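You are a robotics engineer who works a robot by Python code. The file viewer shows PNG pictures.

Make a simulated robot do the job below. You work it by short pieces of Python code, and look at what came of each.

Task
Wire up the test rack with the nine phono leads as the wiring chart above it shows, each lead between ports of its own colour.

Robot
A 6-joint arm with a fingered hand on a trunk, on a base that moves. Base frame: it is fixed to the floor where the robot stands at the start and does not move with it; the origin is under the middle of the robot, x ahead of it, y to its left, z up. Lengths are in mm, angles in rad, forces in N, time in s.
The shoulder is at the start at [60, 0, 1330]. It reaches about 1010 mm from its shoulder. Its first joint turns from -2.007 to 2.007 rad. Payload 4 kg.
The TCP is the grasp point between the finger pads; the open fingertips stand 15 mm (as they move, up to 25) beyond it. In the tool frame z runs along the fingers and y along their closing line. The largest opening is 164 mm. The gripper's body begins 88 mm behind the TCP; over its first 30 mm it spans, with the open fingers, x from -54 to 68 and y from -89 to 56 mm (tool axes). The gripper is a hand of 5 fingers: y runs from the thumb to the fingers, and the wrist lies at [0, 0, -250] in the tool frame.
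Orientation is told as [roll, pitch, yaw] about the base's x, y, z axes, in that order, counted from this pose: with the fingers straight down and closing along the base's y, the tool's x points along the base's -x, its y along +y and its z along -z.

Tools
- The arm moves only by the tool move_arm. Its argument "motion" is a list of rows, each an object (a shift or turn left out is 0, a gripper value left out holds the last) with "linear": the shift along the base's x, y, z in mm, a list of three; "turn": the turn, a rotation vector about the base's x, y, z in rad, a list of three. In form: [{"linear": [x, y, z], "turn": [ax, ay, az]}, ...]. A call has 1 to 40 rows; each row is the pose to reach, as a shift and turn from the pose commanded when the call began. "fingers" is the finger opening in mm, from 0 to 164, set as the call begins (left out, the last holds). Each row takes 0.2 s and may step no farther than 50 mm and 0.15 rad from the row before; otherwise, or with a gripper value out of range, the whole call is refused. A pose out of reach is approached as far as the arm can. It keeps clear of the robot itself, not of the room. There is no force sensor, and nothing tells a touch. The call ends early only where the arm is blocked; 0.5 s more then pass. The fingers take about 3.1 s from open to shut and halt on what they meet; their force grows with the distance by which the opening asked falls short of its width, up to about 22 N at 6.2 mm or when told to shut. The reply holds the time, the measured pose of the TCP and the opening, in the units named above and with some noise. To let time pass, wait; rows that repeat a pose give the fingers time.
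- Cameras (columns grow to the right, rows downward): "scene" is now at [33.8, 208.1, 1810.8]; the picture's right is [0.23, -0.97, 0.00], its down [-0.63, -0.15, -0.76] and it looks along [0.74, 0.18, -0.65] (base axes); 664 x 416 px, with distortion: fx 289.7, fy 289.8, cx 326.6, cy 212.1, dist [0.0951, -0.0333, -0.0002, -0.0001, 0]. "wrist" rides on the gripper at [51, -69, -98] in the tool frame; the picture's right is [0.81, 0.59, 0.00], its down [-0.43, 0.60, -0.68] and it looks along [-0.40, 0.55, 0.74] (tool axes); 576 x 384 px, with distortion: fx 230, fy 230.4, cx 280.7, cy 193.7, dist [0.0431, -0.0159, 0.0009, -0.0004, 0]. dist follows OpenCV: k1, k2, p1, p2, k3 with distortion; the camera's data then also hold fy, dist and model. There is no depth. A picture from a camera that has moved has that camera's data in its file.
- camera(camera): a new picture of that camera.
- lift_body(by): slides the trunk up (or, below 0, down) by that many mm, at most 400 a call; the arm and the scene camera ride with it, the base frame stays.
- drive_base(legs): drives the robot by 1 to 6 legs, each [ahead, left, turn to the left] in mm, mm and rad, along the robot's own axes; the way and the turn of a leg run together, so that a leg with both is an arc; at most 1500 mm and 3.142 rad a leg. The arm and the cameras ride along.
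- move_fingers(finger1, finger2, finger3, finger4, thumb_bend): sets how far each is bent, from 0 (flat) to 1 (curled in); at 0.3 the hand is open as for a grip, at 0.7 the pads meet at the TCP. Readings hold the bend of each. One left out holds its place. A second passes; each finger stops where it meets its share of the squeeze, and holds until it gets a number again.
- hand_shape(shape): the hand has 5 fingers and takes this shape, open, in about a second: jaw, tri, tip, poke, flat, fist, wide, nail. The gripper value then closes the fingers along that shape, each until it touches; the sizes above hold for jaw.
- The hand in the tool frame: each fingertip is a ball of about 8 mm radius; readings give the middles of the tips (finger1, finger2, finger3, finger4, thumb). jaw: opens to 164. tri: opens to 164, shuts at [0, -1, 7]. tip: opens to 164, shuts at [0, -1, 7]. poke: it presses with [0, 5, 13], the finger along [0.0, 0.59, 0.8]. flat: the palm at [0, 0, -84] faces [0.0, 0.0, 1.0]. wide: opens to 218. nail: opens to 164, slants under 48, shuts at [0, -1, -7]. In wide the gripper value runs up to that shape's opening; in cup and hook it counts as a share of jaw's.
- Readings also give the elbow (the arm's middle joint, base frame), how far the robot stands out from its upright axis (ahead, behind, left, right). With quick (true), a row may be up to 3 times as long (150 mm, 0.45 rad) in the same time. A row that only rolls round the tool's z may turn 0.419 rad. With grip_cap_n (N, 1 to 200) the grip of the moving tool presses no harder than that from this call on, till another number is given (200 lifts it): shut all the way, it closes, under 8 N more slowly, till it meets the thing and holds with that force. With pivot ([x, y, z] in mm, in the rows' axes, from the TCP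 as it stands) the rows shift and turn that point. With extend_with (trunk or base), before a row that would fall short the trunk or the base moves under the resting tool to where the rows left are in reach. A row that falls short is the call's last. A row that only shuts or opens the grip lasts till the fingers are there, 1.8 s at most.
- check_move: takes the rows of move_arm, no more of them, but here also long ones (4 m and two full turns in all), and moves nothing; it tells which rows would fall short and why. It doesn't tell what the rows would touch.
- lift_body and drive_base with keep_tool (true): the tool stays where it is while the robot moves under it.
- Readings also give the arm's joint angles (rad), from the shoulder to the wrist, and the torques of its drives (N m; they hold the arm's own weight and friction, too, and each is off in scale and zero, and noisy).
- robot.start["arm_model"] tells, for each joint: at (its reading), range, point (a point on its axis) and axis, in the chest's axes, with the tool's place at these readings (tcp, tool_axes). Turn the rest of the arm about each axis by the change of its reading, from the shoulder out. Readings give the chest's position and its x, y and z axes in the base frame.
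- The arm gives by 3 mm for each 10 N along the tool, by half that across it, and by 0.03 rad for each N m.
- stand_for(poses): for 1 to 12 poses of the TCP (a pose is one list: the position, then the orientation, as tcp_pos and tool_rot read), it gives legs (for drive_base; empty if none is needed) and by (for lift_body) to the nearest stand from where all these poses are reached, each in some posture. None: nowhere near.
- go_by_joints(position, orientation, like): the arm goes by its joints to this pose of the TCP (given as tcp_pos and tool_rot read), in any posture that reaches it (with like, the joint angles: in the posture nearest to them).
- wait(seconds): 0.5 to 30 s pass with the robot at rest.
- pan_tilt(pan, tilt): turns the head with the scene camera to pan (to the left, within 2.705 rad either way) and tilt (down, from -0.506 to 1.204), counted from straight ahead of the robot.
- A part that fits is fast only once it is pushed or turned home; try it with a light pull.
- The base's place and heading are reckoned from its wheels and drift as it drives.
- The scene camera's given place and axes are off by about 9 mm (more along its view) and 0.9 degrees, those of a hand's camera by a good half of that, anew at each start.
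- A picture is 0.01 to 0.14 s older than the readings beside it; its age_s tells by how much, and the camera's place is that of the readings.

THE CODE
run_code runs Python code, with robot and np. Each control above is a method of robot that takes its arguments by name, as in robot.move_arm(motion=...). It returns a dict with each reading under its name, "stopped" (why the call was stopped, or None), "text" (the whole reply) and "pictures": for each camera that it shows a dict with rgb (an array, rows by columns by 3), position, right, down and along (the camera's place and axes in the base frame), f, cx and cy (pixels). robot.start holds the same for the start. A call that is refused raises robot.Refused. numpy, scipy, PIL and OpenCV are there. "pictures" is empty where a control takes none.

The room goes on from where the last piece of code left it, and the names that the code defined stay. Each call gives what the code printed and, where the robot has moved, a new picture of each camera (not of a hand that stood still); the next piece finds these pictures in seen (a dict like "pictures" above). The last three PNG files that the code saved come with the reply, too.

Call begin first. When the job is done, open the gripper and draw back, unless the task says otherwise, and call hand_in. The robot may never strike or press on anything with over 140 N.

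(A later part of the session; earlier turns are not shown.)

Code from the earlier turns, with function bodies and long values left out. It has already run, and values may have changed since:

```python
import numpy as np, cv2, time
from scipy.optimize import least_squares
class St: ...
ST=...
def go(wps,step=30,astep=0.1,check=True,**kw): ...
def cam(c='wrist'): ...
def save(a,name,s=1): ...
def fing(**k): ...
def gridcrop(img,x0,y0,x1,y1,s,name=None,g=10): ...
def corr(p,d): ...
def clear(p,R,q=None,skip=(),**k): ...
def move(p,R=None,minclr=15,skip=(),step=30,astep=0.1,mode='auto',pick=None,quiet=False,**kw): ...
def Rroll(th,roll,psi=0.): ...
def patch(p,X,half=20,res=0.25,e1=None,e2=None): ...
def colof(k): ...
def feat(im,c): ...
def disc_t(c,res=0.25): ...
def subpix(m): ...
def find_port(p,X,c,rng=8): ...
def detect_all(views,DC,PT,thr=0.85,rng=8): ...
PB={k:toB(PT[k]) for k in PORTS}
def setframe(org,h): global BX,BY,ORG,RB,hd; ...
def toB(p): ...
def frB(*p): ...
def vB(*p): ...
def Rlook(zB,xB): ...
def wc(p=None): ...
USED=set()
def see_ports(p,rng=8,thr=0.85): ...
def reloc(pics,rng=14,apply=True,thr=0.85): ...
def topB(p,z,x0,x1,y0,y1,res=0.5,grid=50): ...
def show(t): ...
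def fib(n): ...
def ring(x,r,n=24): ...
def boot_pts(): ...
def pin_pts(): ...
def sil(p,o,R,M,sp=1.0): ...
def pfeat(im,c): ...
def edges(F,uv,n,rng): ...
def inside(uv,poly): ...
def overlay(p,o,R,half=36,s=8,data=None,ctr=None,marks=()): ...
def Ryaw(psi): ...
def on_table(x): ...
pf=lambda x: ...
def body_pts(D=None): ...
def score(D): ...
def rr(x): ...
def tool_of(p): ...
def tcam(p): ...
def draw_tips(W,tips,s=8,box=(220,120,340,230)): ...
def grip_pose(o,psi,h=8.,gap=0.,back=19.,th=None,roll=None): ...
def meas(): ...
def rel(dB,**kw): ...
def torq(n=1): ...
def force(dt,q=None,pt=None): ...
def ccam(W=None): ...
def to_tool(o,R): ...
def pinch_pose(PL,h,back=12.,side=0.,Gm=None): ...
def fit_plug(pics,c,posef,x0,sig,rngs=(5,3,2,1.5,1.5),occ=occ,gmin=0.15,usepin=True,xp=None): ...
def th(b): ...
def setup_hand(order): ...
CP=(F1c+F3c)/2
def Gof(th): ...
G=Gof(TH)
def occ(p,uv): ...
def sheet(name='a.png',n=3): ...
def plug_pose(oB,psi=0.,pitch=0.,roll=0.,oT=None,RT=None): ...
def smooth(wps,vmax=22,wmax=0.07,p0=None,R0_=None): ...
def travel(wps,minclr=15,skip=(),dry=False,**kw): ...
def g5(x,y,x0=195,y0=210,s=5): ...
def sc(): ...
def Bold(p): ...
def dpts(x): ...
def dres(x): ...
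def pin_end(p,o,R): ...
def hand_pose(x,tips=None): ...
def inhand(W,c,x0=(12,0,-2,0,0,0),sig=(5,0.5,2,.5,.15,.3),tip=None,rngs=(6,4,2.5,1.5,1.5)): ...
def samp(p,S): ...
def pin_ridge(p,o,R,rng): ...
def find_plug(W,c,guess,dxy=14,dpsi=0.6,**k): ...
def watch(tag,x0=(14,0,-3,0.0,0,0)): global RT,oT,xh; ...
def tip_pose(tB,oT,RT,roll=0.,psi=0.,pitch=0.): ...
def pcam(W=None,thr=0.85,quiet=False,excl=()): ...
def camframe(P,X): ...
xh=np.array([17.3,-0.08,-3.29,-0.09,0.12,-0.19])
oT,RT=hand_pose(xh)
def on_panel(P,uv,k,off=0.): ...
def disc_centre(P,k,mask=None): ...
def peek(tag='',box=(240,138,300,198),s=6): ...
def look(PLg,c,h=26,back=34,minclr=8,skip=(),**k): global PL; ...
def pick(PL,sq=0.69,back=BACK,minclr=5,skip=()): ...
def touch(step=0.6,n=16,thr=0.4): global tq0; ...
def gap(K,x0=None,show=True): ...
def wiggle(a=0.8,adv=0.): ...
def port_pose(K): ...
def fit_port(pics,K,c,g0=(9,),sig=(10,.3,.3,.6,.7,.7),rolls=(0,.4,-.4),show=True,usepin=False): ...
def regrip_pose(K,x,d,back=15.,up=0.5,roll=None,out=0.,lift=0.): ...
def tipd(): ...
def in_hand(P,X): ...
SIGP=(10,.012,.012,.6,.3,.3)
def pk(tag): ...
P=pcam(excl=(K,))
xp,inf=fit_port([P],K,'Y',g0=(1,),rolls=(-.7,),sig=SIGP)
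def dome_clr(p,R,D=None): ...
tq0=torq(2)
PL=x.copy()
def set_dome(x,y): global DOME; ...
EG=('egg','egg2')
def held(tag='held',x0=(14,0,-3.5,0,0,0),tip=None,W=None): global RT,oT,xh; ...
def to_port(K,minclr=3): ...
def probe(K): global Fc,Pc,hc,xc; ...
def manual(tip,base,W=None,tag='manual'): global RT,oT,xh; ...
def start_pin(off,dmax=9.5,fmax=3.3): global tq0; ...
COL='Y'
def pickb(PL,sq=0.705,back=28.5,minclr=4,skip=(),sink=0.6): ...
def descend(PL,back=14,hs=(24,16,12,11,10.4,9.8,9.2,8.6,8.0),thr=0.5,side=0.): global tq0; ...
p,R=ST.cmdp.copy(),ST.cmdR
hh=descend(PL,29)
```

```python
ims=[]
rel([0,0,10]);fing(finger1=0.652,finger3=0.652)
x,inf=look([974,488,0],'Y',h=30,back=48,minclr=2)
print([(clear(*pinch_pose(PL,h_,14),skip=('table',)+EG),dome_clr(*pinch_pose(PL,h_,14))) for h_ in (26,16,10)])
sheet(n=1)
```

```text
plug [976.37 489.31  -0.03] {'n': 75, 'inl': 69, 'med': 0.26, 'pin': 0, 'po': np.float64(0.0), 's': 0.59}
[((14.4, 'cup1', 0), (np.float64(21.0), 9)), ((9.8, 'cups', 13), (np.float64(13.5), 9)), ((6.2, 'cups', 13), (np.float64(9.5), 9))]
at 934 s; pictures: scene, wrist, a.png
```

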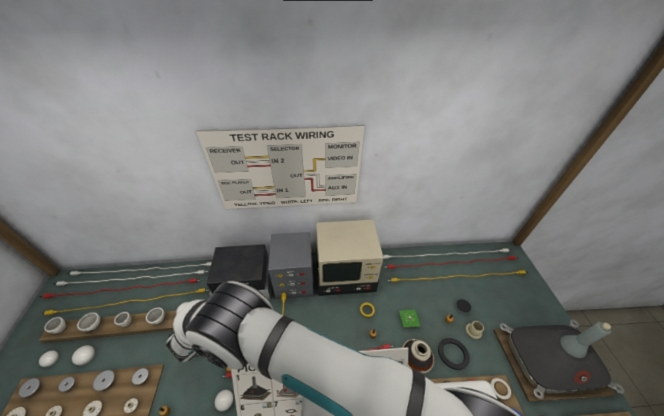

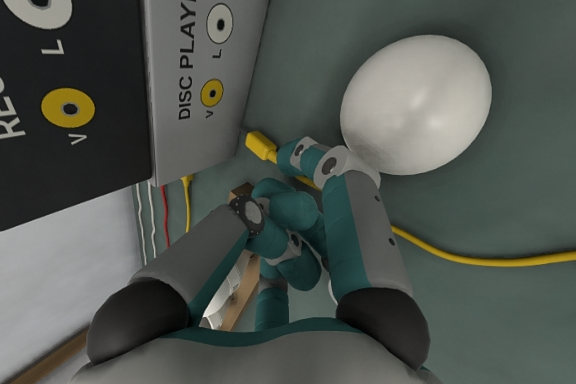

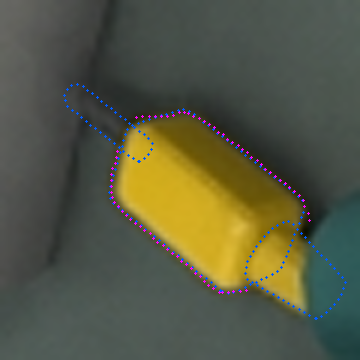

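```python
ims=[]
def pick(PL,sq=0.695,back=14.,minclr=3,skip=(),up=(0,0,27),sink=0.7):
    move(*pinch_pose(PL,26,back),skip=('table',)+skip,minclr=minclr,quiet=True)
    hh=descend(PL,back);peek('down')
    if hh>11.5: raise RuntimeError('touched early')
    fing(finger1=0.668,finger3=0.668);go([pinch_pose(PL,hh-sink,back)])
    fing(finger1=sq,finger3=sq);peek('shut')
    rel([up[0]*.1,up[1]*.1,3]);rel(up,step=6);torq();peek('up');print('tipd',round(tipd(),1))
pick(PL,up=(-25,-10,24),skip=EG)
held();sheet(n=4)
```

```text
touch at 11 [-0.5 -0.1  0.7]
down F [-0.5 -0.1  0.7] [ 16.9  -5.3   6.9 -11.1  13.8   5.8]
shut F [-1.8 -0.   3.2] [11.8 -5.6  9.  -7.3  9.4  7.9]
up F [-0.2  0.4  1. ] [12.7 -4.2  7.9 -5.8  9.6  7.2]
tipd 23.1
held x [14.46  0.14 -2.99 -0.37  0.16  0.12] tip px [263.1 163.3] {'n': 11, 'inl': 11, 'med': 0.12, 'pin': 13, 'po': np.float64(0.07)} d 23.1
at 945 s; pictures: scene, wrist, a.png
```

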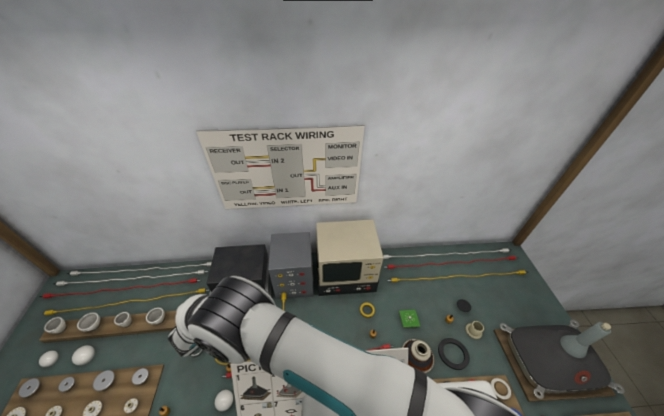

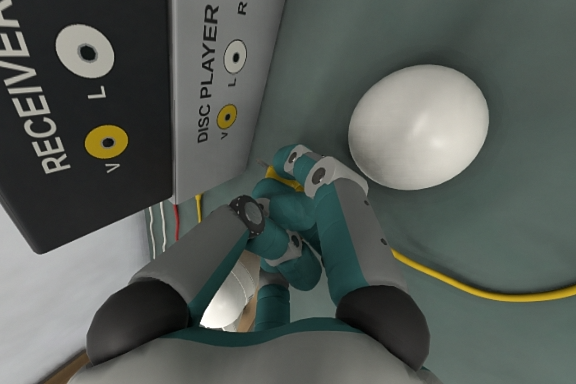

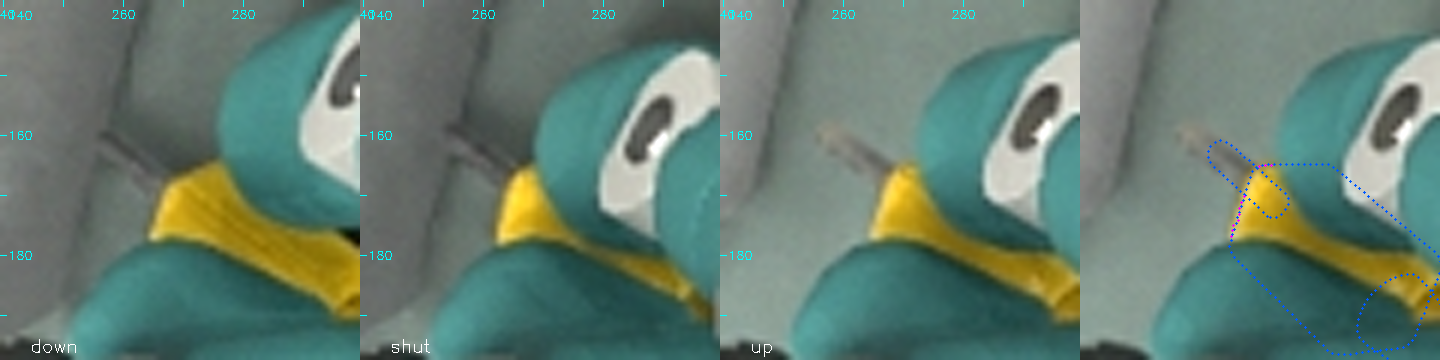

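```python
Ws=[cam() for i in range(4)]
def avg(Ws):
    W=dict(Ws[-1]);W['rgb']=np.clip(np.mean([w['rgb'].astype(float) for w in Ws],0)+.5,0,255).astype(np.uint8);W['f32']=np.mean([w['rgb'].astype(np.float32) for w in Ws],0);return W
W=avg(Ws);im=W['f32'];x0,y0,x1,y1=240,140,290,190
c=im[y0:y1,x0:x1];L=c.mean(2);f=(c[...,0]-c[...,1])/L
print(np.abs(Ws[0]['rgb'].astype(float)-Ws[1]['rgb']).mean(),ST.r['clock'])
def up_(a,lo,hi): return cv2.cvtColor(cv2.resize(np.clip((a-lo)/(hi-lo)*255,0,255).astype(np.uint8),None,fx=9,fy=9,interpolation=cv2.INTER_CUBIC),cv2.COLOR_GRAY2RGB)
save(np.hstack([gridcrop(np.clip(W['rgb']*1.3,0,255).astype(np.uint8),x0,y0,x1,y1,9,None,5),up_(f,-.15,.1),up_(L,70,170)]),'a.png')
```

```text
7.18188777970679 945.5
at 945 s; pictures: a.png
```

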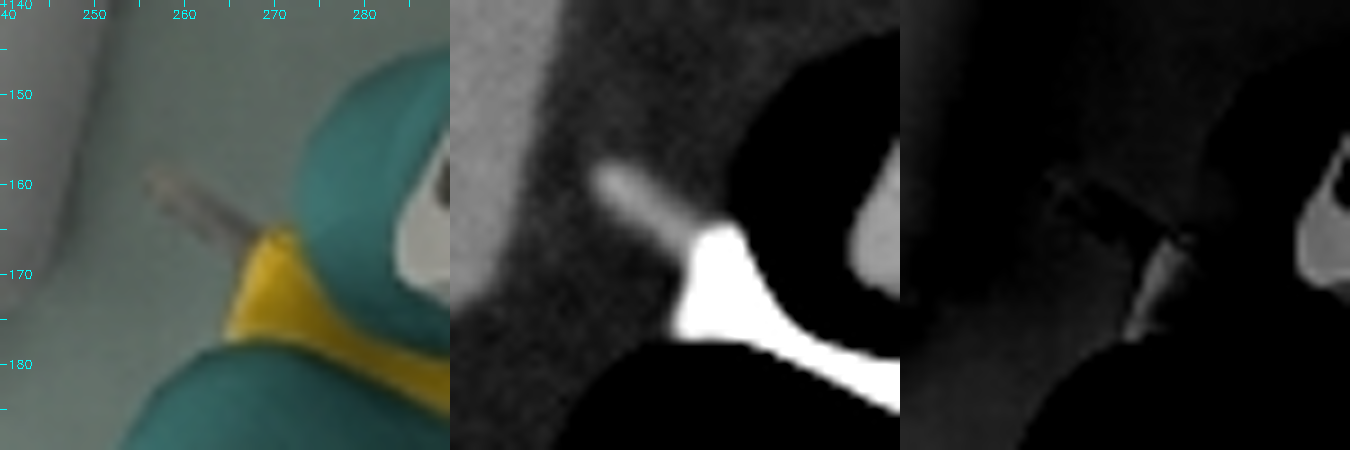

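```python
from scipy import ndimage as ndi
from scipy.special import erf
def acam(n=4): return avg([cam() for i in range(n)])
def find_pin(W,g=(256,160),rng=11,a0=0.62):
    im=W.get('f32',W['rgb'].astype(np.float32));f=np.clip((im[...,0]-im[...,1])/(im.mean(2)+3),-.16,.05);fs=ndi.gaussian_filter(f,0.7)
    U,Vv=np.meshgrid(np.arange(g[0]-rng,g[0]+rng+.1,.5),np.arange(g[1]-rng,g[1]+rng+.1,.5));best=None
    for a in a0+np.arange(-.6,.61,.1):
        d=np.array([np.cos(a),np.sin(a)]);n=np.array([-d[1],d[0]])
        def m(pts): return np.mean([ndi.map_coordinates(fs,[Vv+s*d[1]+t*n[1],U+s*d[0]+t*n[0]],order=1) for s,t in pts],0)
        i1=m([(s,0) for s in(2,3,4)]);i2=m([(s,0) for s in(5,6,7,8)]);o1=m([(s,4.5) for s in(1,3,5,7)]);o2=m([(s,-4.5) for s in(1,3,5,7)]);o3=m([(-2.5,0),(-2,2),(-2,-2)])
        S=np.minimum(i1,i2)*.5+(i1+i2)/4-(np.maximum(np.maximum(o1,o2),o3)+(o1+o2+o3)/3)/2
        k=np.unravel_index(S.argmax(),S.shape)
        if best is None or S[k]>best[0]:best=(S[k],U[k],Vv[k],a)
    s0,u,v,a=best;Y,X=np.mgrid[int(v)-14:int(v)+15,int(u)-14:int(u)+15]
    s=(X-u)*np.cos(a)+(Y-v)*np.sin(a);t=-(X-u)*np.sin(a)+(Y-v)*np.cos(a);mk=(s>-4)&(s<9)&(np.abs(t)<5.5);X,Y=X[mk],Y[mk];z=f[Y,X]
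    def res(x):
        s=(X-x[0])*np.cos(x[2])+(Y-x[1])*np.sin(x[2]);t=-(X-x[0])*np.sin(x[2])+(Y-x[1])*np.cos(x[2]);w=2.25
        dd=np.hypot(np.minimum(s-w,0),t)-w;return np.r_[(x[3]+(x[4]+x[5]*s)*.5*(1-erf(dd/1.6))-z)/.01,x[5]/.004]
    r=least_squares(res,[u,v,a,-.12,.1,0],loss='soft_l1');x=r.x
    return x[:2],x[:2]+10*np.array([np.cos(x[2]),np.sin(x[2])]),dict(s=round(float(s0),3),amp=round(x[4],3),rms=round(float(np.sqrt(np.mean(r.fun**2))),2),ang=round(x[2],2))
def held2(tag='held',g=(256,160),**k):
    W=acam();t,b,inf=find_pin(W,g,**k);print('pin',t.round(1),inf);manual(t,b,W,tag);return inf
ims=[];held2();sheet(n=1);print(xh, (oT-CP)@G, G.T@RT)
```

```text
pin [279.3 205.9] {'s': 0.122, 'amp': np.float64(2.996), 'rms': 7.41, 'ang': np.float64(-0.97)}
held [18.06  0.16 -6.95 -1.39  0.25  0.92] [18.29  0.2  -5.25 -1.44  0.25  0.92] {'n': 0, 'inl': 0, 'med': -1, 'pin': 0, 'po': np.float64(0.0)} tip px [279.8 205.4]
[18.062  0.165 -6.95  -1.389  0.255  0.917] [-2.775 16.277 -8.076] [[ 0.175 -0.046  0.984]
 [ 0.909  0.392 -0.143]
 [-0.379  0.919  0.11 ]]
at 945 s; pictures: a.png
```

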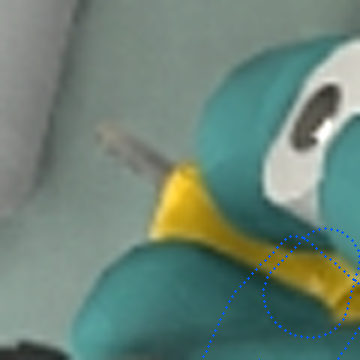

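```python
def find_pin(W,g=(256,160),rng=11,a0=0.62):
    im=W.get('f32',W['rgb'].astype(np.float32));L=im.mean(2)+3;f0=(im[...,0]-im[...,1])/L;bgL=np.median(L[140:175,240:265])
    bad=((im[...,0]-im[...,2])/L>0.4)|(f0<-0.27)|(L>1.9*bgL);bad=ndi.binary_opening(bad,np.ones((2,2)));f=np.clip(f0,-.2,.05);fs=ndi.gaussian_filter(f,0.7);bs=ndi.gaussian_filter(bad.astype(float),1.0)
    U,Vv=np.meshgrid(np.arange(g[0]-rng,g[0]+rng+.1,.5),np.arange(g[1]-rng,g[1]+rng+.1,.5));best=None
    for a in a0+np.arange(-.6,.61,.1):
        d=np.array([np.cos(a),np.sin(a)]);n=np.array([-d[1],d[0]])
        def m(pts,F=fs): return np.mean([ndi.map_coordinates(F,[Vv+s*d[1]+t*n[1],U+s*d[0]+t*n[0]],order=1) for s,t in pts],0)
        i1=m([(s,0) for s in(2,3,4)]);i2=m([(s,0) for s in(5,6,7,8)]);o1=m([(s,4.5) for s in(1,3,5,7)]);o2=m([(s,-4.5) for s in(1,3,5,7)]);o3=m([(-2.5,0),(-2,2),(-2,-2)])
        S=np.minimum(i1,i2)*.5+(i1+i2)/4-(np.maximum(np.maximum(o1,o2),o3)+(o1+o2+o3)/3)/2-0.4*m([(s,t) for s in(-2,1,4,7) for t in(-4,0,4)],bs)
        k=np.unravel_index(S.argmax(),S.shape)
        if best is None or S[k]>best[0]:best=(S[k],U[k],Vv[k],a)
    s0,u,v,a=best;Y,X=np.mgrid[int(v)-14:int(v)+15,int(u)-14:int(u)+15]
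    s=(X-u)*np.cos(a)+(Y-v)*np.sin(a);t=-(X-u)*np.sin(a)+(Y-v)*np.cos(a);mk=(s>-4)&(s<10)&(np.abs(t)<5.5)&(bs[Y,X]<.03);X,Y=X[mk],Y[mk];z=f[Y,X]
    def res(x):
        s=(X-x[0])*np.cos(x[2])+(Y-x[1])*np.sin(x[2]);t=-(X-x[0])*np.sin(x[2])+(Y-x[1])*np.cos(x[2]);w=2.25
        dd=np.hypot(np.minimum(s-w,0),t)-w;return np.r_[(x[3]+(x[4]+x[5]*s)*.5*(1-erf(dd/1.6))-z)/.01,x[5]/.004,(x[0]-u)/2,(x[1]-v)/2,(x[2]-a)/.3]
    r=least_squares(res,[u,v,a,-.12,.1,0],loss='soft_l1');x=r.x
    return x[:2],x[:2]+10*np.array([np.cos(x[2]),np.sin(x[2])]),dict(s=round(float(s0),3),amp=round(float(x[4]),3),rms=round(float(np.sqrt(np.mean(r.fun**2))),2),ang=round(float(x[2]),2))
ims=[];held2();sheet(n=1);print(xh, (oT-CP)@G, G.T@RT)
```

```text
pin [256.3 158.7] {'s': 0.091, 'amp': 0.132, 'rms': 0.55, 'ang': 0.63}
held [12.41 -0.06 -4.06 -0.02  0.04 -0.09] [12.6  -0.13 -4.37 -0.02  0.05 -0.06] {'n': 12, 'inl': 12, 'med': 0.1, 'pin': 0, 'po': np.float64(0.0)} tip px [257.6 159.6]
[12.603 -0.134 -4.368 -0.024  0.047 -0.061] [13.397 -1.035 -5.308] [[ 0.999 -0.046  0.024]
 [ 0.045  0.997  0.061]
 [-0.027 -0.06   0.998]]
at 945 s; pictures: a.png
```

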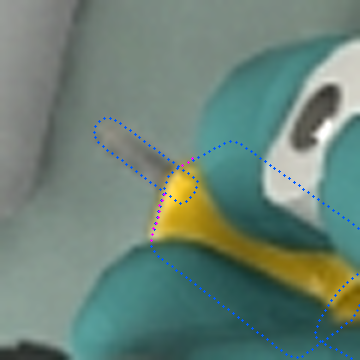

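```python
ims=[];K='disY'
print(dome_clr(*tip_pose(PB[K]+[-12,0,5],oT,RT)))
rel([0,0,12]);to_port(K);off=probe(K);sheet(n=1)
```

```text
(np.float64(21.4), 7)
contact after 3.6 [-1.58  0.    0.76]
disc [ 0.  -0.5  0.5] 0.88 tip px [258.4 160.2] offset [-1.7  0.7  4. ] model [-1.2  0.3  4.5]
at 956 s; pictures: scene, wrist, a.png
```

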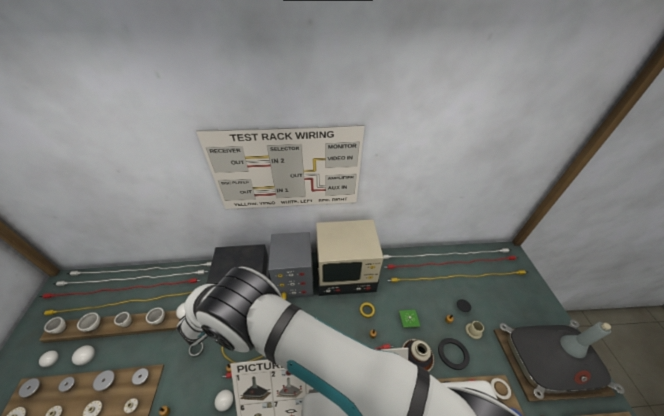

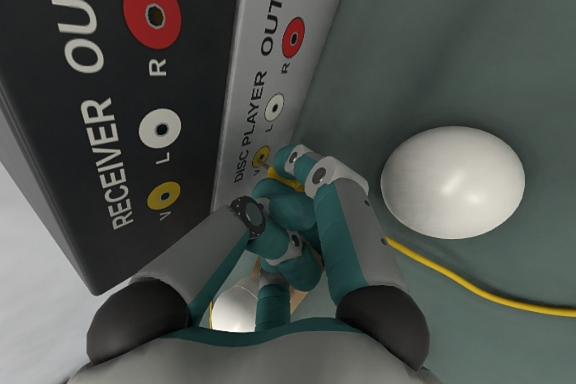

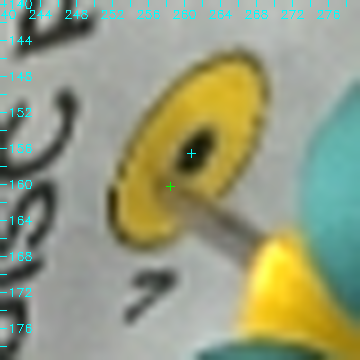

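```python
ims=[];d,F=start_pin(off);sheet(n=4)
```

```text
2.4 F [-0.8 -0.5  0.5] [13.  -3.5  8.7 -4.5  9.9  6.4]
4.9 F [-1.5 -0.4  0.4] [13.  -3.5  8.7 -4.5  9.9  6.4]
7.4 F [-3.8 -0.4  1.5] [15.7 -2.5  8.8 -4.2 11.2  7.2]
-0.0:[ 1.1  0.4 -0.8] 1.2:[-0.  -0.1 -0.3] 2.4:[-0.8 -0.5  0.5] 3.4:[-0.2  0.1  0.2] 4.4:[-2.8 -0.4  1.2] 4.9:[-1.5 -0.4  0.4] 5.9:[-1.3 -0.1  0.9] 6.9:[-3.3 -0.3  1.1] 7.4:[-3.8 -0.4  1.5] 7.4:[-3.8 -0.2  1.5]
7.4 F [-3.8 -0.2  1.5] [15.7 -2.5  8.8 -4.   9.3  6.6]
at 981 s; pictures: scene, wrist, a.png
```

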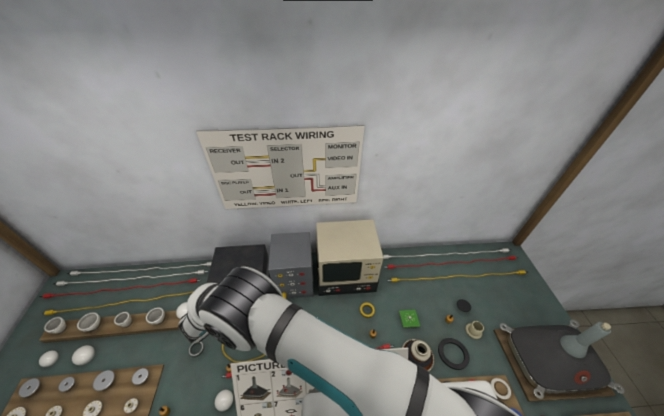

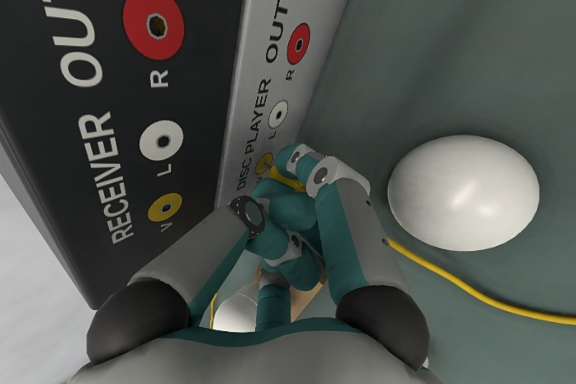

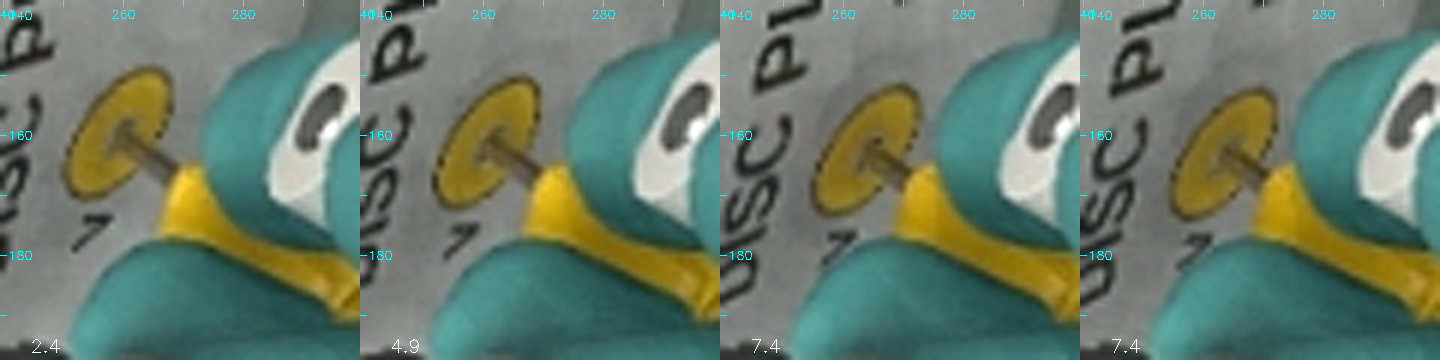

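```python
ims=[]
def let_go(K):
    global P,xp
    rel([-0.8,0,0]);fing(finger1=0.675,finger3=0.675);fing(finger1=0.648,finger3=0.648);peek('open')
    rel([-24,0,2],step=6)
    P=pcam(acam_c(),quiet=True,excl=(K,));P['tips']=ST.tips
    xp,inf=fit_port([P],K,COL,g0=(7,),rolls=(0,.4,-.4),sig=SIGP);print('gap fit',xp.round(2),inf,'d',np.round(P['d'],1));xp[1:3]=0
def acam_c(): return ccam(acam(3))
try:
    Pt=pcam(acam_c(),quiet=True,excl=(K,));Pu=pcam(quiet=True,excl=(K,));print(Pt['d'],Pu['d'],Pt['position']-Pu['position']);Pv=pcam(acam(3),quiet=True,excl=(K,));print(Pv['d'],Pv['position']-Pu['position'])
except Exception as e: print('err',e)
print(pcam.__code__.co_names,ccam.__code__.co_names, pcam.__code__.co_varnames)
```

```text
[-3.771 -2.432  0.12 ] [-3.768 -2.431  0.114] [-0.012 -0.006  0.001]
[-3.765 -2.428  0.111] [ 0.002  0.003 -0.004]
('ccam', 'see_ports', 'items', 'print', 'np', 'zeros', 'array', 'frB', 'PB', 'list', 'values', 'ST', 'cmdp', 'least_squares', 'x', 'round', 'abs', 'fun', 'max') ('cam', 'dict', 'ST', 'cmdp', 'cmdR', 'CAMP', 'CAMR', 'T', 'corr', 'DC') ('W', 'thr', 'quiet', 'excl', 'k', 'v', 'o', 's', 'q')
at 981 s; pictures: none, as the robot has not moved
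```

```python
ims=[];let_go(K);sheet(n=2)
print(dome_clr(*regrip_pose(K,xp,P['d'],back=31,up=0.8)))
```

```text
open F [ 0.2 -0.2 -0.1] [ 20.9  -6.5   6.4 -12.7  17.2   6.6]
gap fit [10.09  0.01  0.01  0.16 -0.12 -0.13] {'n': 71, 'inl': 68, 'med': 0.16, 'pin': 0, 'po': np.float64(0.0)} d [-2.6 -3.2 -0.7]
(np.float64(13.6), 7)
at 984 s; pictures: scene, wrist, a.png
```

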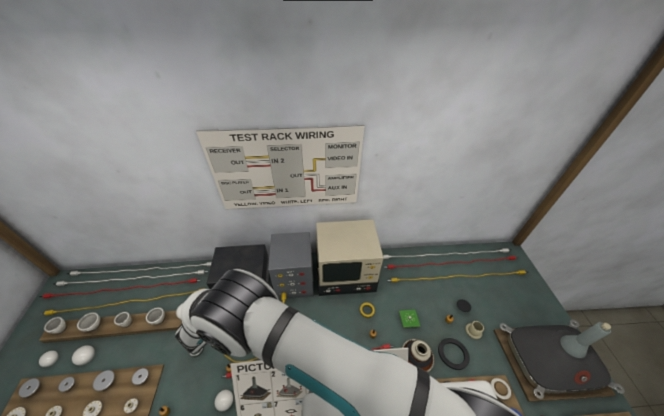

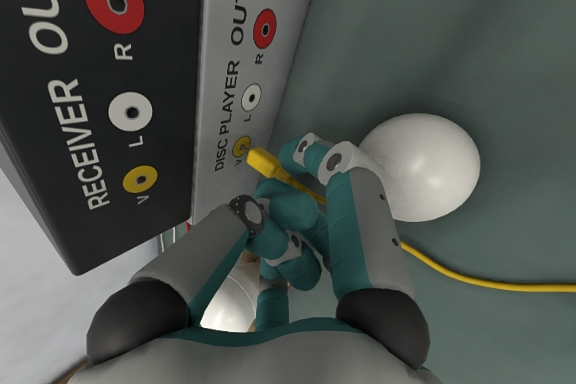

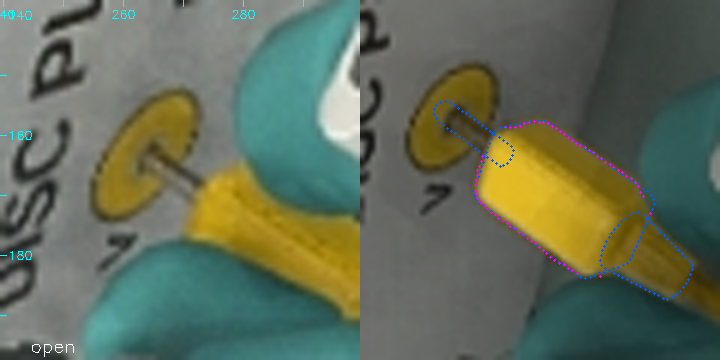

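```python
ims=[]
def push_home(K,fstop=15.,skip=EG):
    global tq0
    x=xp.copy();r=float(np.clip(((x[3]+np.pi/4)%(np.pi/2))-np.pi/4,-.2,.2))
    move(*regrip_pose(K,x,P['d'],back=31,up=0.8,roll=r),minclr=2,step=6,skip=skip,quiet=True)
    tq0=torq(2);fing(finger1=0.675,finger3=0.675);fing(finger1=0.705,finger3=0.705);peek('shut');log=[]
    nmax=int(x[0]+9)
    for i in range(nmax):
        rel([1,0,0]);F=force(torq(1)-tq0);log.append('%d:%s'%(i+1,F.round(1)))
        if tipd()>23.5: print('fingers spread',tipd());break
        lat=np.array([F[1],F[2]+0.3*F[0]])
        if np.abs(lat).max()>1.2: rel([0,*np.clip(lat*0.25,-.5,.5)])
        if F[0]<-fstop:break
        if i%4==3:peek(i+1)
    print(' '.join(log),'tipd',round(tipd(),1));peek('end');return F
F=push_home(K);sheet(n=4)
```

```text
shut F [-4.3 -1.   2.5] [ 7.7 -2.1  7.4 -5.1  6.   7.2]
4 F [-6.8 -1.1  3.1] [ 8.  -4.9  5.8 -6.9  6.   6.6]
8 F [-10.5  -1.    5.6] [ 8.7  0.4  8.3 -5.1  7.2  7.9]
1:[-5.  -0.6  2.3] 2:[-6.6 -1.   2.8] 3:[-5.3 -0.9  1.8] 4:[-6.8 -1.1  3.1] 5:[-5.8 -1.7  4.4] 6:[-5.8 -1.6  4.3] 7:[-8.2 -2.   5.2] 8:[-7.2  2.1  3.6] 9:[-11.   -1.3   5.2] 10:[-12.3  -1.8   5.7] 11:[-12.7  -0.7   5.7] 12:[-15.3  -0.9   7.8] tipd 15.7
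end F [-15.4  -0.8   7.8] [10.1  0.8  7.5 -3.9  8.   7.3]
at 1004 s; pictures: scene, wrist, a.png
```

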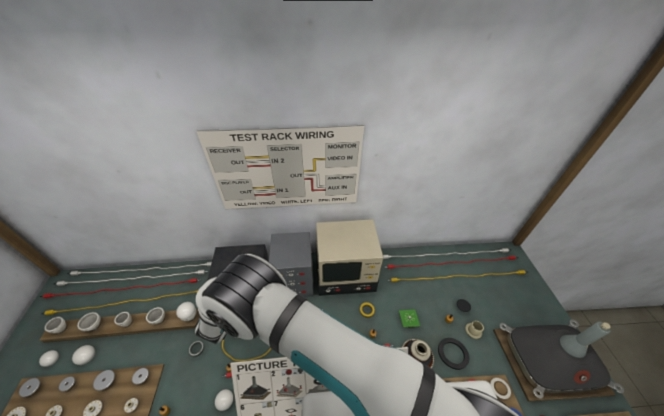

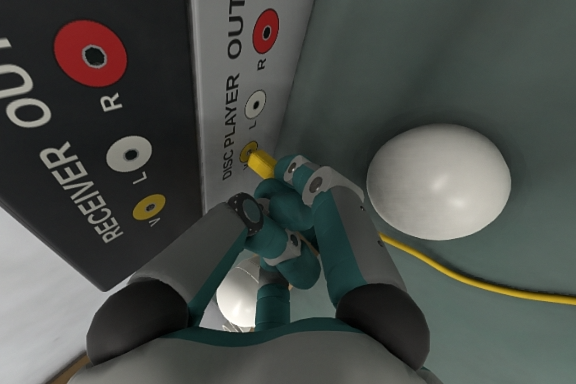

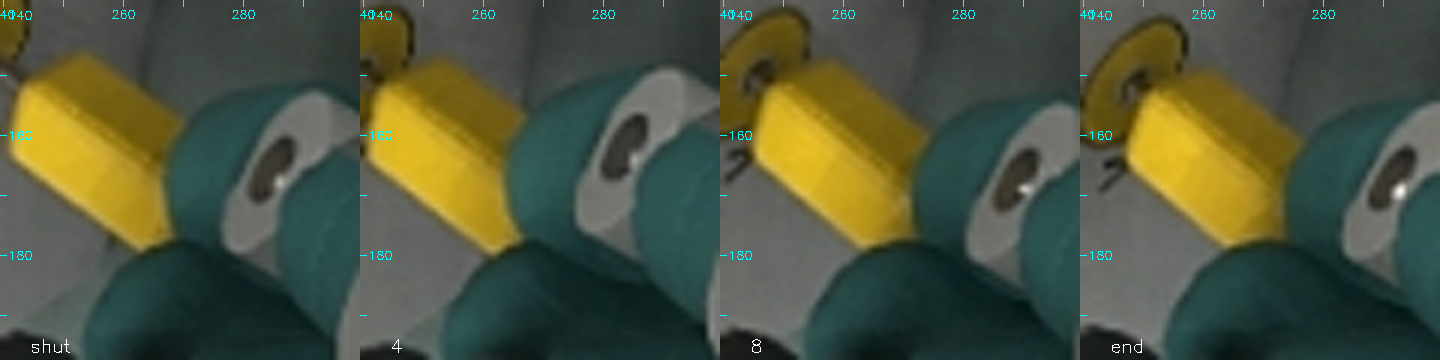

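```python
ims=[]
def gapnow(K,g=4,show=True):
    P=pcam(acam(3),quiet=True,excl=(K,));P['tips']=ST.tips
    x,inf=fit_port([P],K,COL,g0=(g,),rolls=(xp[3],),sig=(10,.05,.05,.2,.3,.3),show=show);return x,inf
print(gapnow(K))
for i in range(3):
    rel([0,0,0.6]);wiggle(0.7,0);F=force(torq(1)-tq0);x,inf=gapnow(K);print(F.round(1),x.round(2),inf['inl'],round(tipd(),1))
sheet(n=4)
```

```text
no ports seen
(array([ 2.483, -0.025, -0.015,  0.425,  0.324,  0.345]), {'n': 28, 'inl': 28, 'med': 0.14, 'pin': 0, 'po': np.float64(0.0)})
[-10.5  -0.4   5.3] [ 3.12 -0.05 -0.05  0.52  0.63  0.74] 34 16.1
[-10.6  -0.8   4.8] [ 2.09 -0.03 -0.    0.35 -0.03 -0.07] 39 16.1
[-3.2 -0.6  2.1] [3.2  0.01 0.02 0.39 0.06 0.04] 17 16.8
at 1013 s; pictures: scene, wrist, a.png
```

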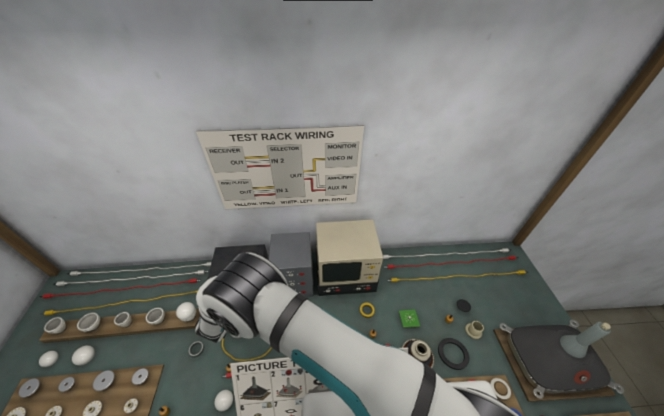

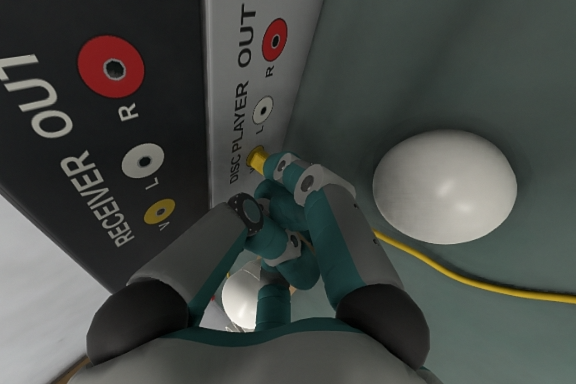

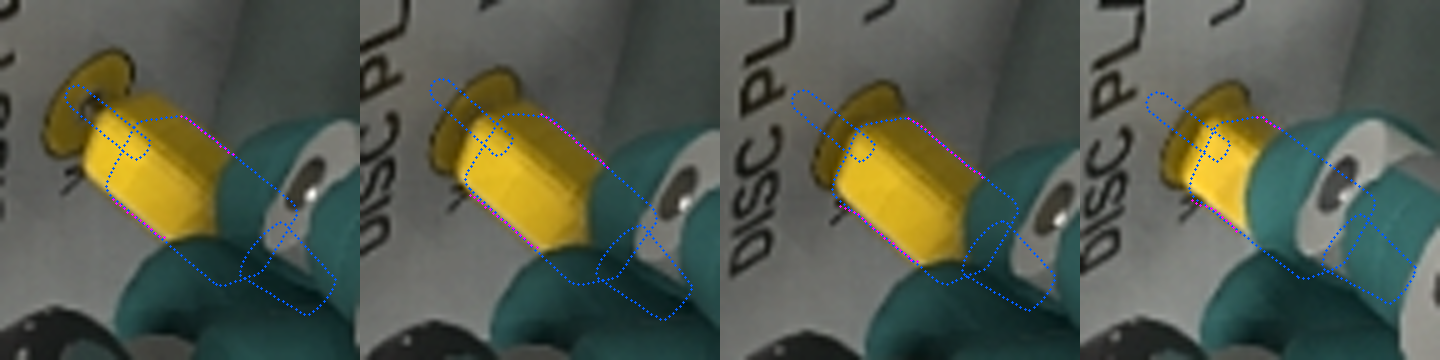

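```python
ims=[]
fing(finger1=0.648,finger3=0.648);rel([-18,0,2],step=6)
P=pcam(acam(4),excl=(K,));P['tips']=ST.tips
xp,inf=fit_port([P],K,COL,g0=(2,),rolls=(0,.4,-.4),sig=SIGP);print('gap fit',xp.round(2),inf,'d',np.round(P['d'],1))
ims.append(gridcrop(np.clip(P['rgb']*1.5,0,255).astype(np.uint8),230,130,290,190,6,None,10))
sheet(n=2)
```

```text
pnp ['recR', 'recW', 'recY', 'disR'] [-2.9 -2.1  0.5 -0.3 -6.5  7.9] res 0.6
gap fit [ 0.98  0.01  0.01  0.68 -0.02 -0.04] {'n': 52, 'inl': 50, 'med': 0.07, 'pin': 0, 'po': np.float64(0.0)} d [-2.9 -2.1  0.5]
at 1015 s; pictures: scene, wrist, a.png
```

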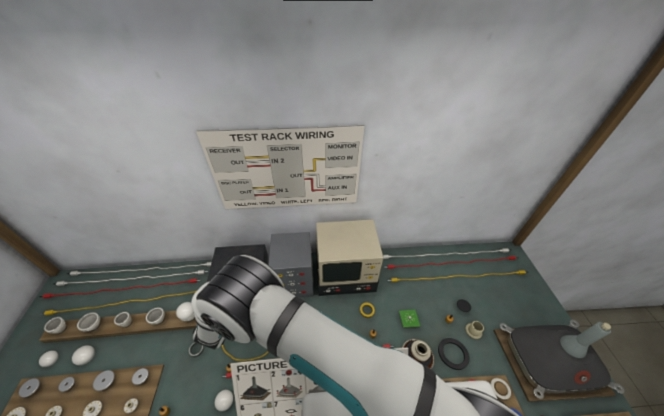

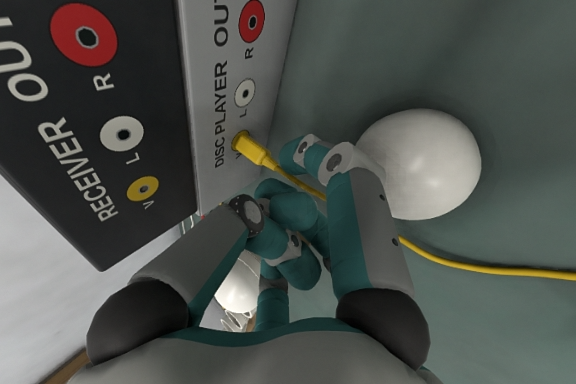

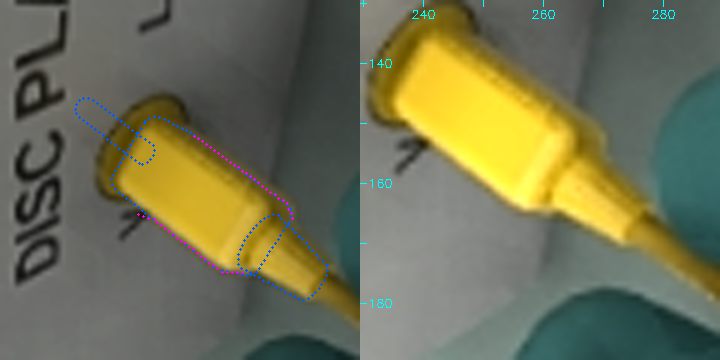

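```python
ims=[]
def push_home(K,fstop=14.5,skip=EG,up=-0.4):
    global tq0
    x=xp.copy();x[1:3]=0
    move(*regrip_pose(K,x,P['d'],back=31.5,up=up,roll=0.),minclr=2,step=6,skip=skip,quiet=True)
    tq0=torq(2);fing(finger1=0.675,finger3=0.675);fing(finger1=0.705,finger3=0.705);peek('shut');log=[];tot=np.zeros(2);adv=0;F=force(torq(1)-tq0);hi=0
    for i in range(int(x[0]+14)):
        a=1.5 if F[0]>-7 else 1.0 if F[0]>-fstop+1.5 else 0.4
        wiggle(0.6,a);adv+=a;F=force(torq(1)-tq0);log.append('%.1f:%s'%(adv,F.round(1)))
        if tipd()>23.5 or adv>x[0]+9: print('SLIP?',tipd());break
        lat=np.array([F[1],F[2]+0.3*F[0]])
        if np.abs(lat).max()>0.9:
            n=np.clip(tot+np.clip(lat*0.3,-.5,.5),[-2,-1.5],[2,1.8]);rel([0,*(n-tot)]);tot=n
        hi=hi+1 if F[0]<-fstop else 0
        if hi>=2 or F[0]<-fstop-3:break
        if i%4==3:peek(i+1)
    print(' '.join(log),'tipd',round(tipd(),1),'lat',tot.round(1));peek('end');return F,adv
def check_gap(K,back=(-18,0,3),g=2):
    global P,xp
    rel([-3,0,-0.8]);fing(finger1=0.648,finger3=0.648);rel(back,step=6)
    P=pcam(acam(4),excl=(K,));P['tips']=ST.tips
    xp,inf=fit_port([P],K,COL,g0=(g,),rolls=(0,.5,-.5),sig=SIGP);print('GAP',K,xp.round(2),inf,'d',np.round(P['d'],1))
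push_home(K);check_gap(K);sheet(n=4)
```

```text
shut F [-4.9 -0.   2.4] [ 9.9 -3.2  9.1 -6.1  7.   7.7]
4 F [-12.8  -0.3   3.2] [ 9.5 -3.3  8.  -6.4  8.   6.9]
1.5:[-8.8 -0.7  2.5] 2.5:[-11.9  -0.7   4.5] 3.5:[-12.   -0.7   4.7] 4.5:[-12.8  -0.3   3.2] 5.5:[-14.8   1.    5.4] 5.9:[-17.3  -1.5   4.9] tipd 18.1 lat [-0.6  0.8]
end F [-17.   -1.2   4.2] [ 7.5 -3.   7.6 -7.   7.9  8.1]
pnp ['recW', 'recY', 'disR'] [ -4.5  -1.4   0.5  -0.1 -12.2   3.1] res 0.26
GAP disY [-0.01 -0.    0.    0.55  0.16  0.12] {'n': 50, 'inl': 50, 'med': 0.1, 'pin': 0, 'po': np.float64(0.0)} d [-4.5 -1.4  0.5]
at 1040 s; pictures: scene, wrist, a.png
```

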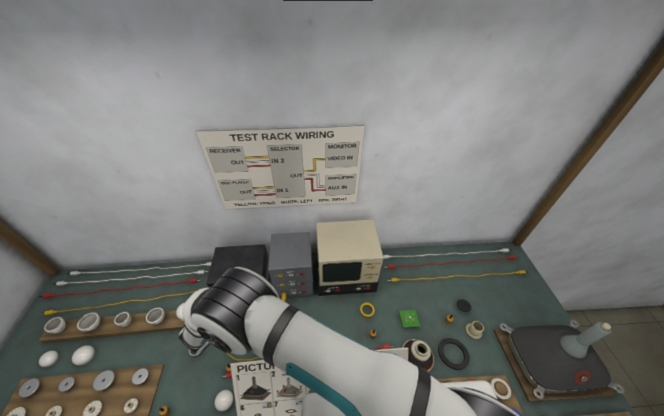

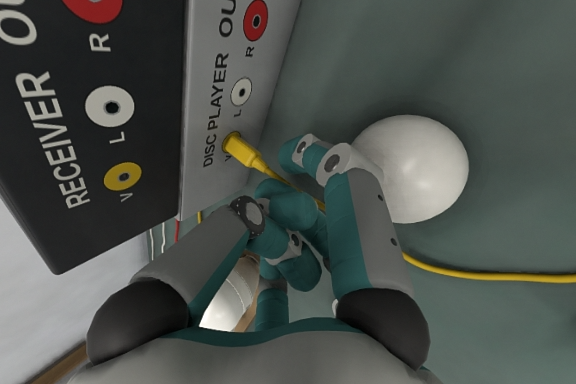

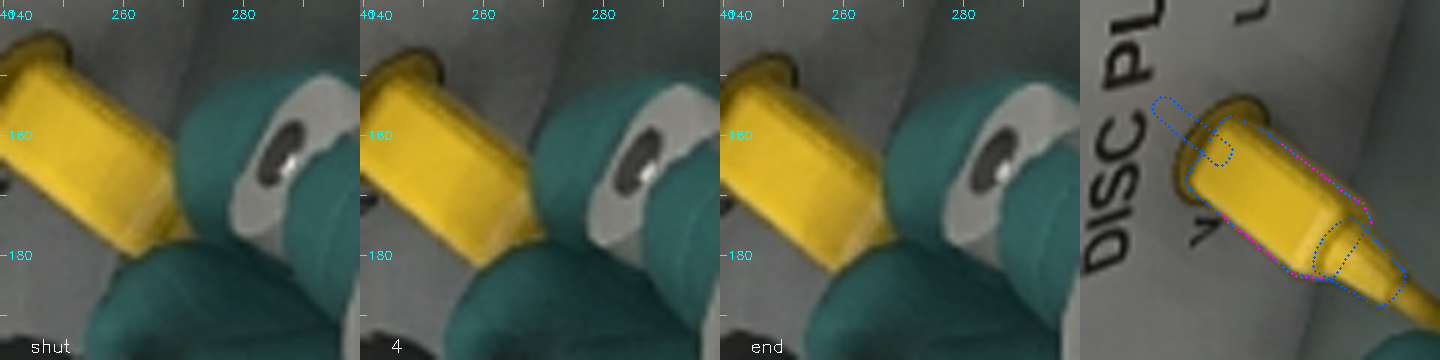

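```python
USED.add('disY');ims=[]
rel([-8,0,50],step=10)
move(frB(890,330,1000),Rlook((0.0,0,-1),(-0.6,0.8,0)),minclr=10)
W1=ccam(acam(2))
move(frB(880,60,1020),Rlook((0.0,0,-1),(-0.6,0.8,0)),minclr=10)
W2=ccam(acam(2))
save(topB(W1,763,660,1000,100,600,0.5,50),'a.png');save(topB(W2,763,660,1000,-250,250,0.5,50),'b.png')
```

```text
move [ 890.  330. 1000.] {'err': 0.0, 'step': 0.1, 'clr': (45.8, 'left', 10), 'q': array([-0.726,  0.701,  1.772,  0.003,  0.667,  0.082])}
move [ 880.   60. 1020.] {'err': 0.0, 'step': 0.07, 'clr': (75.2, 'mon', 8), 'q': array([-0.222,  0.407,  2.238,  0.004,  0.496, -0.423])}
at 1048 s; pictures: scene, wrist, a.png, b.png
```

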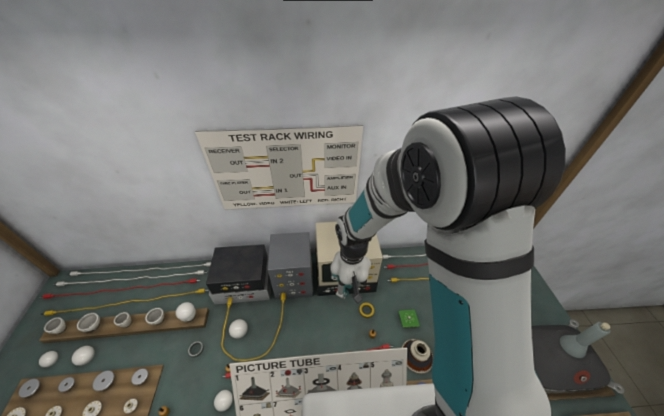

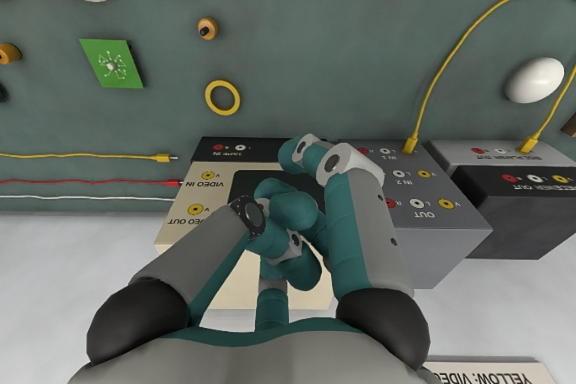

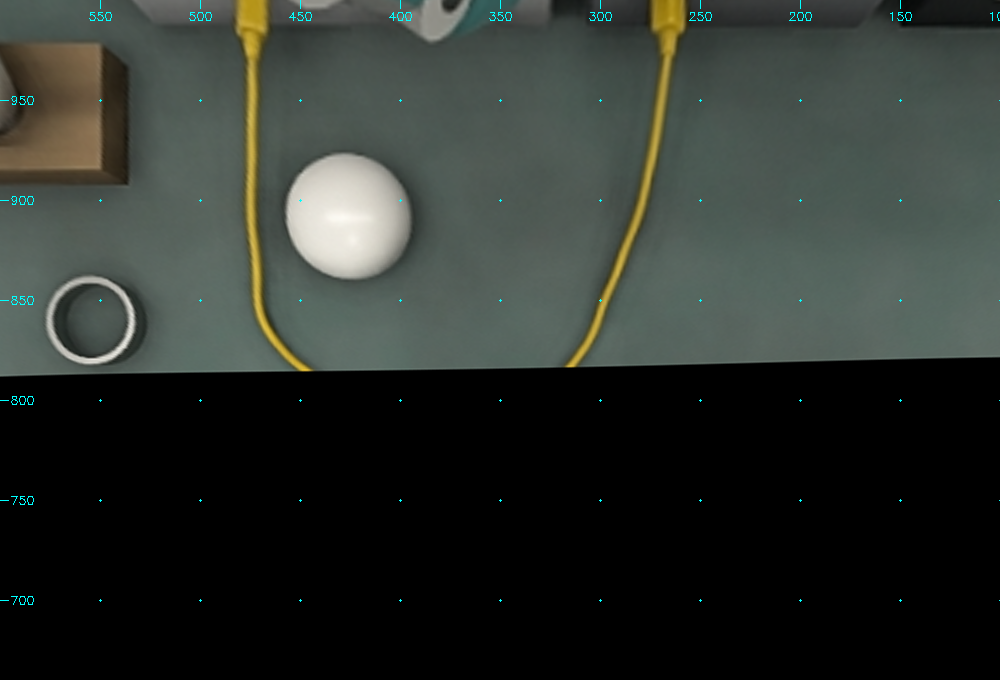

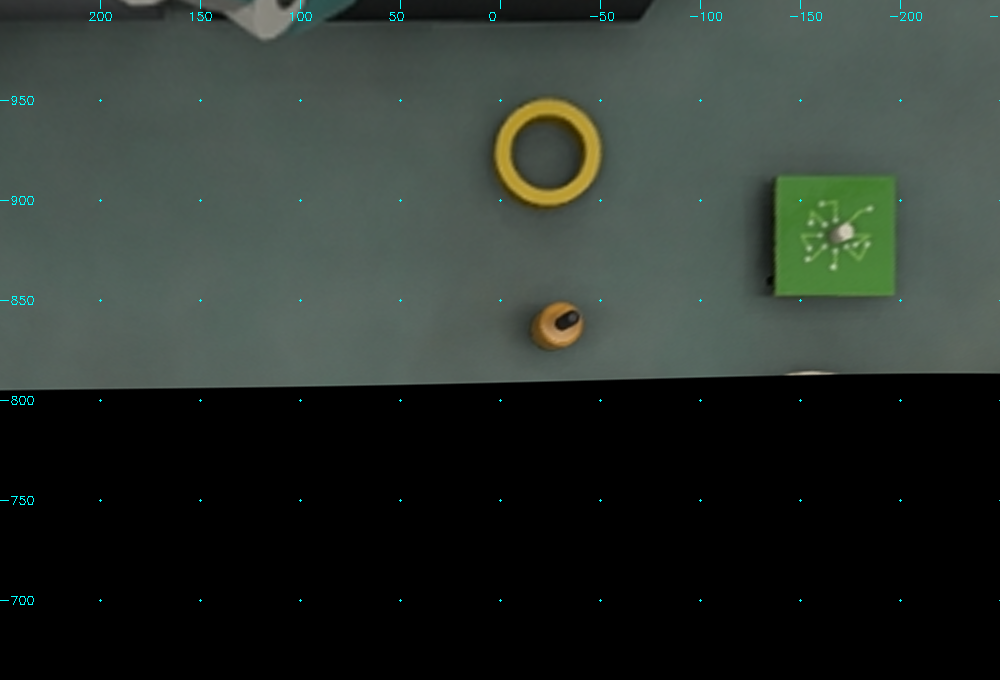

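```python
Rr=Rlook((0.0,0,-1),(-0.8,-0.6,0))
move(frB(830,-130,1010),Rr,minclr=10);W2=ccam(acam(2))
move(frB(830,100,1010),Rr,minclr=10);W3=ccam(acam(2))
move(frB(830,380,1010),Rr,minclr=10);W1=ccam(acam(2))
save(topB(W1,763,660,1000,280,620,0.4,50),'a.png');save(topB(W2,763,660,1000,-250,100,0.4,50),'b.png');save(topB(W3,763,660,1000,0,350,0.4,50),'c.png')
```

```text
move [ 830. -130. 1010.] {'err': 0.0, 'step': 0.13, 'clr': (83.5, 'mon', 13), 'q': array([ 0.283,  0.363,  2.372,  0.002,  0.406, -2.497])}
move [ 830.  100. 1010.] {'err': 0.0, 'step': 0.09, 'clr': (80.9, 'sign', 7), 'q': array([-0.364,  0.382,  2.343,  0.001,  0.417, -1.85 ])}
move [ 830.  380. 1010.] {'err': 0.0, 'step': 0.08, 'clr': (80.9, 'sign', 7), 'q': array([-0.873,  0.67 ,  1.794,  0.001,  0.676, -1.341])}
at 1057 s; pictures: scene, wrist, a.png, b.png, c.png
```

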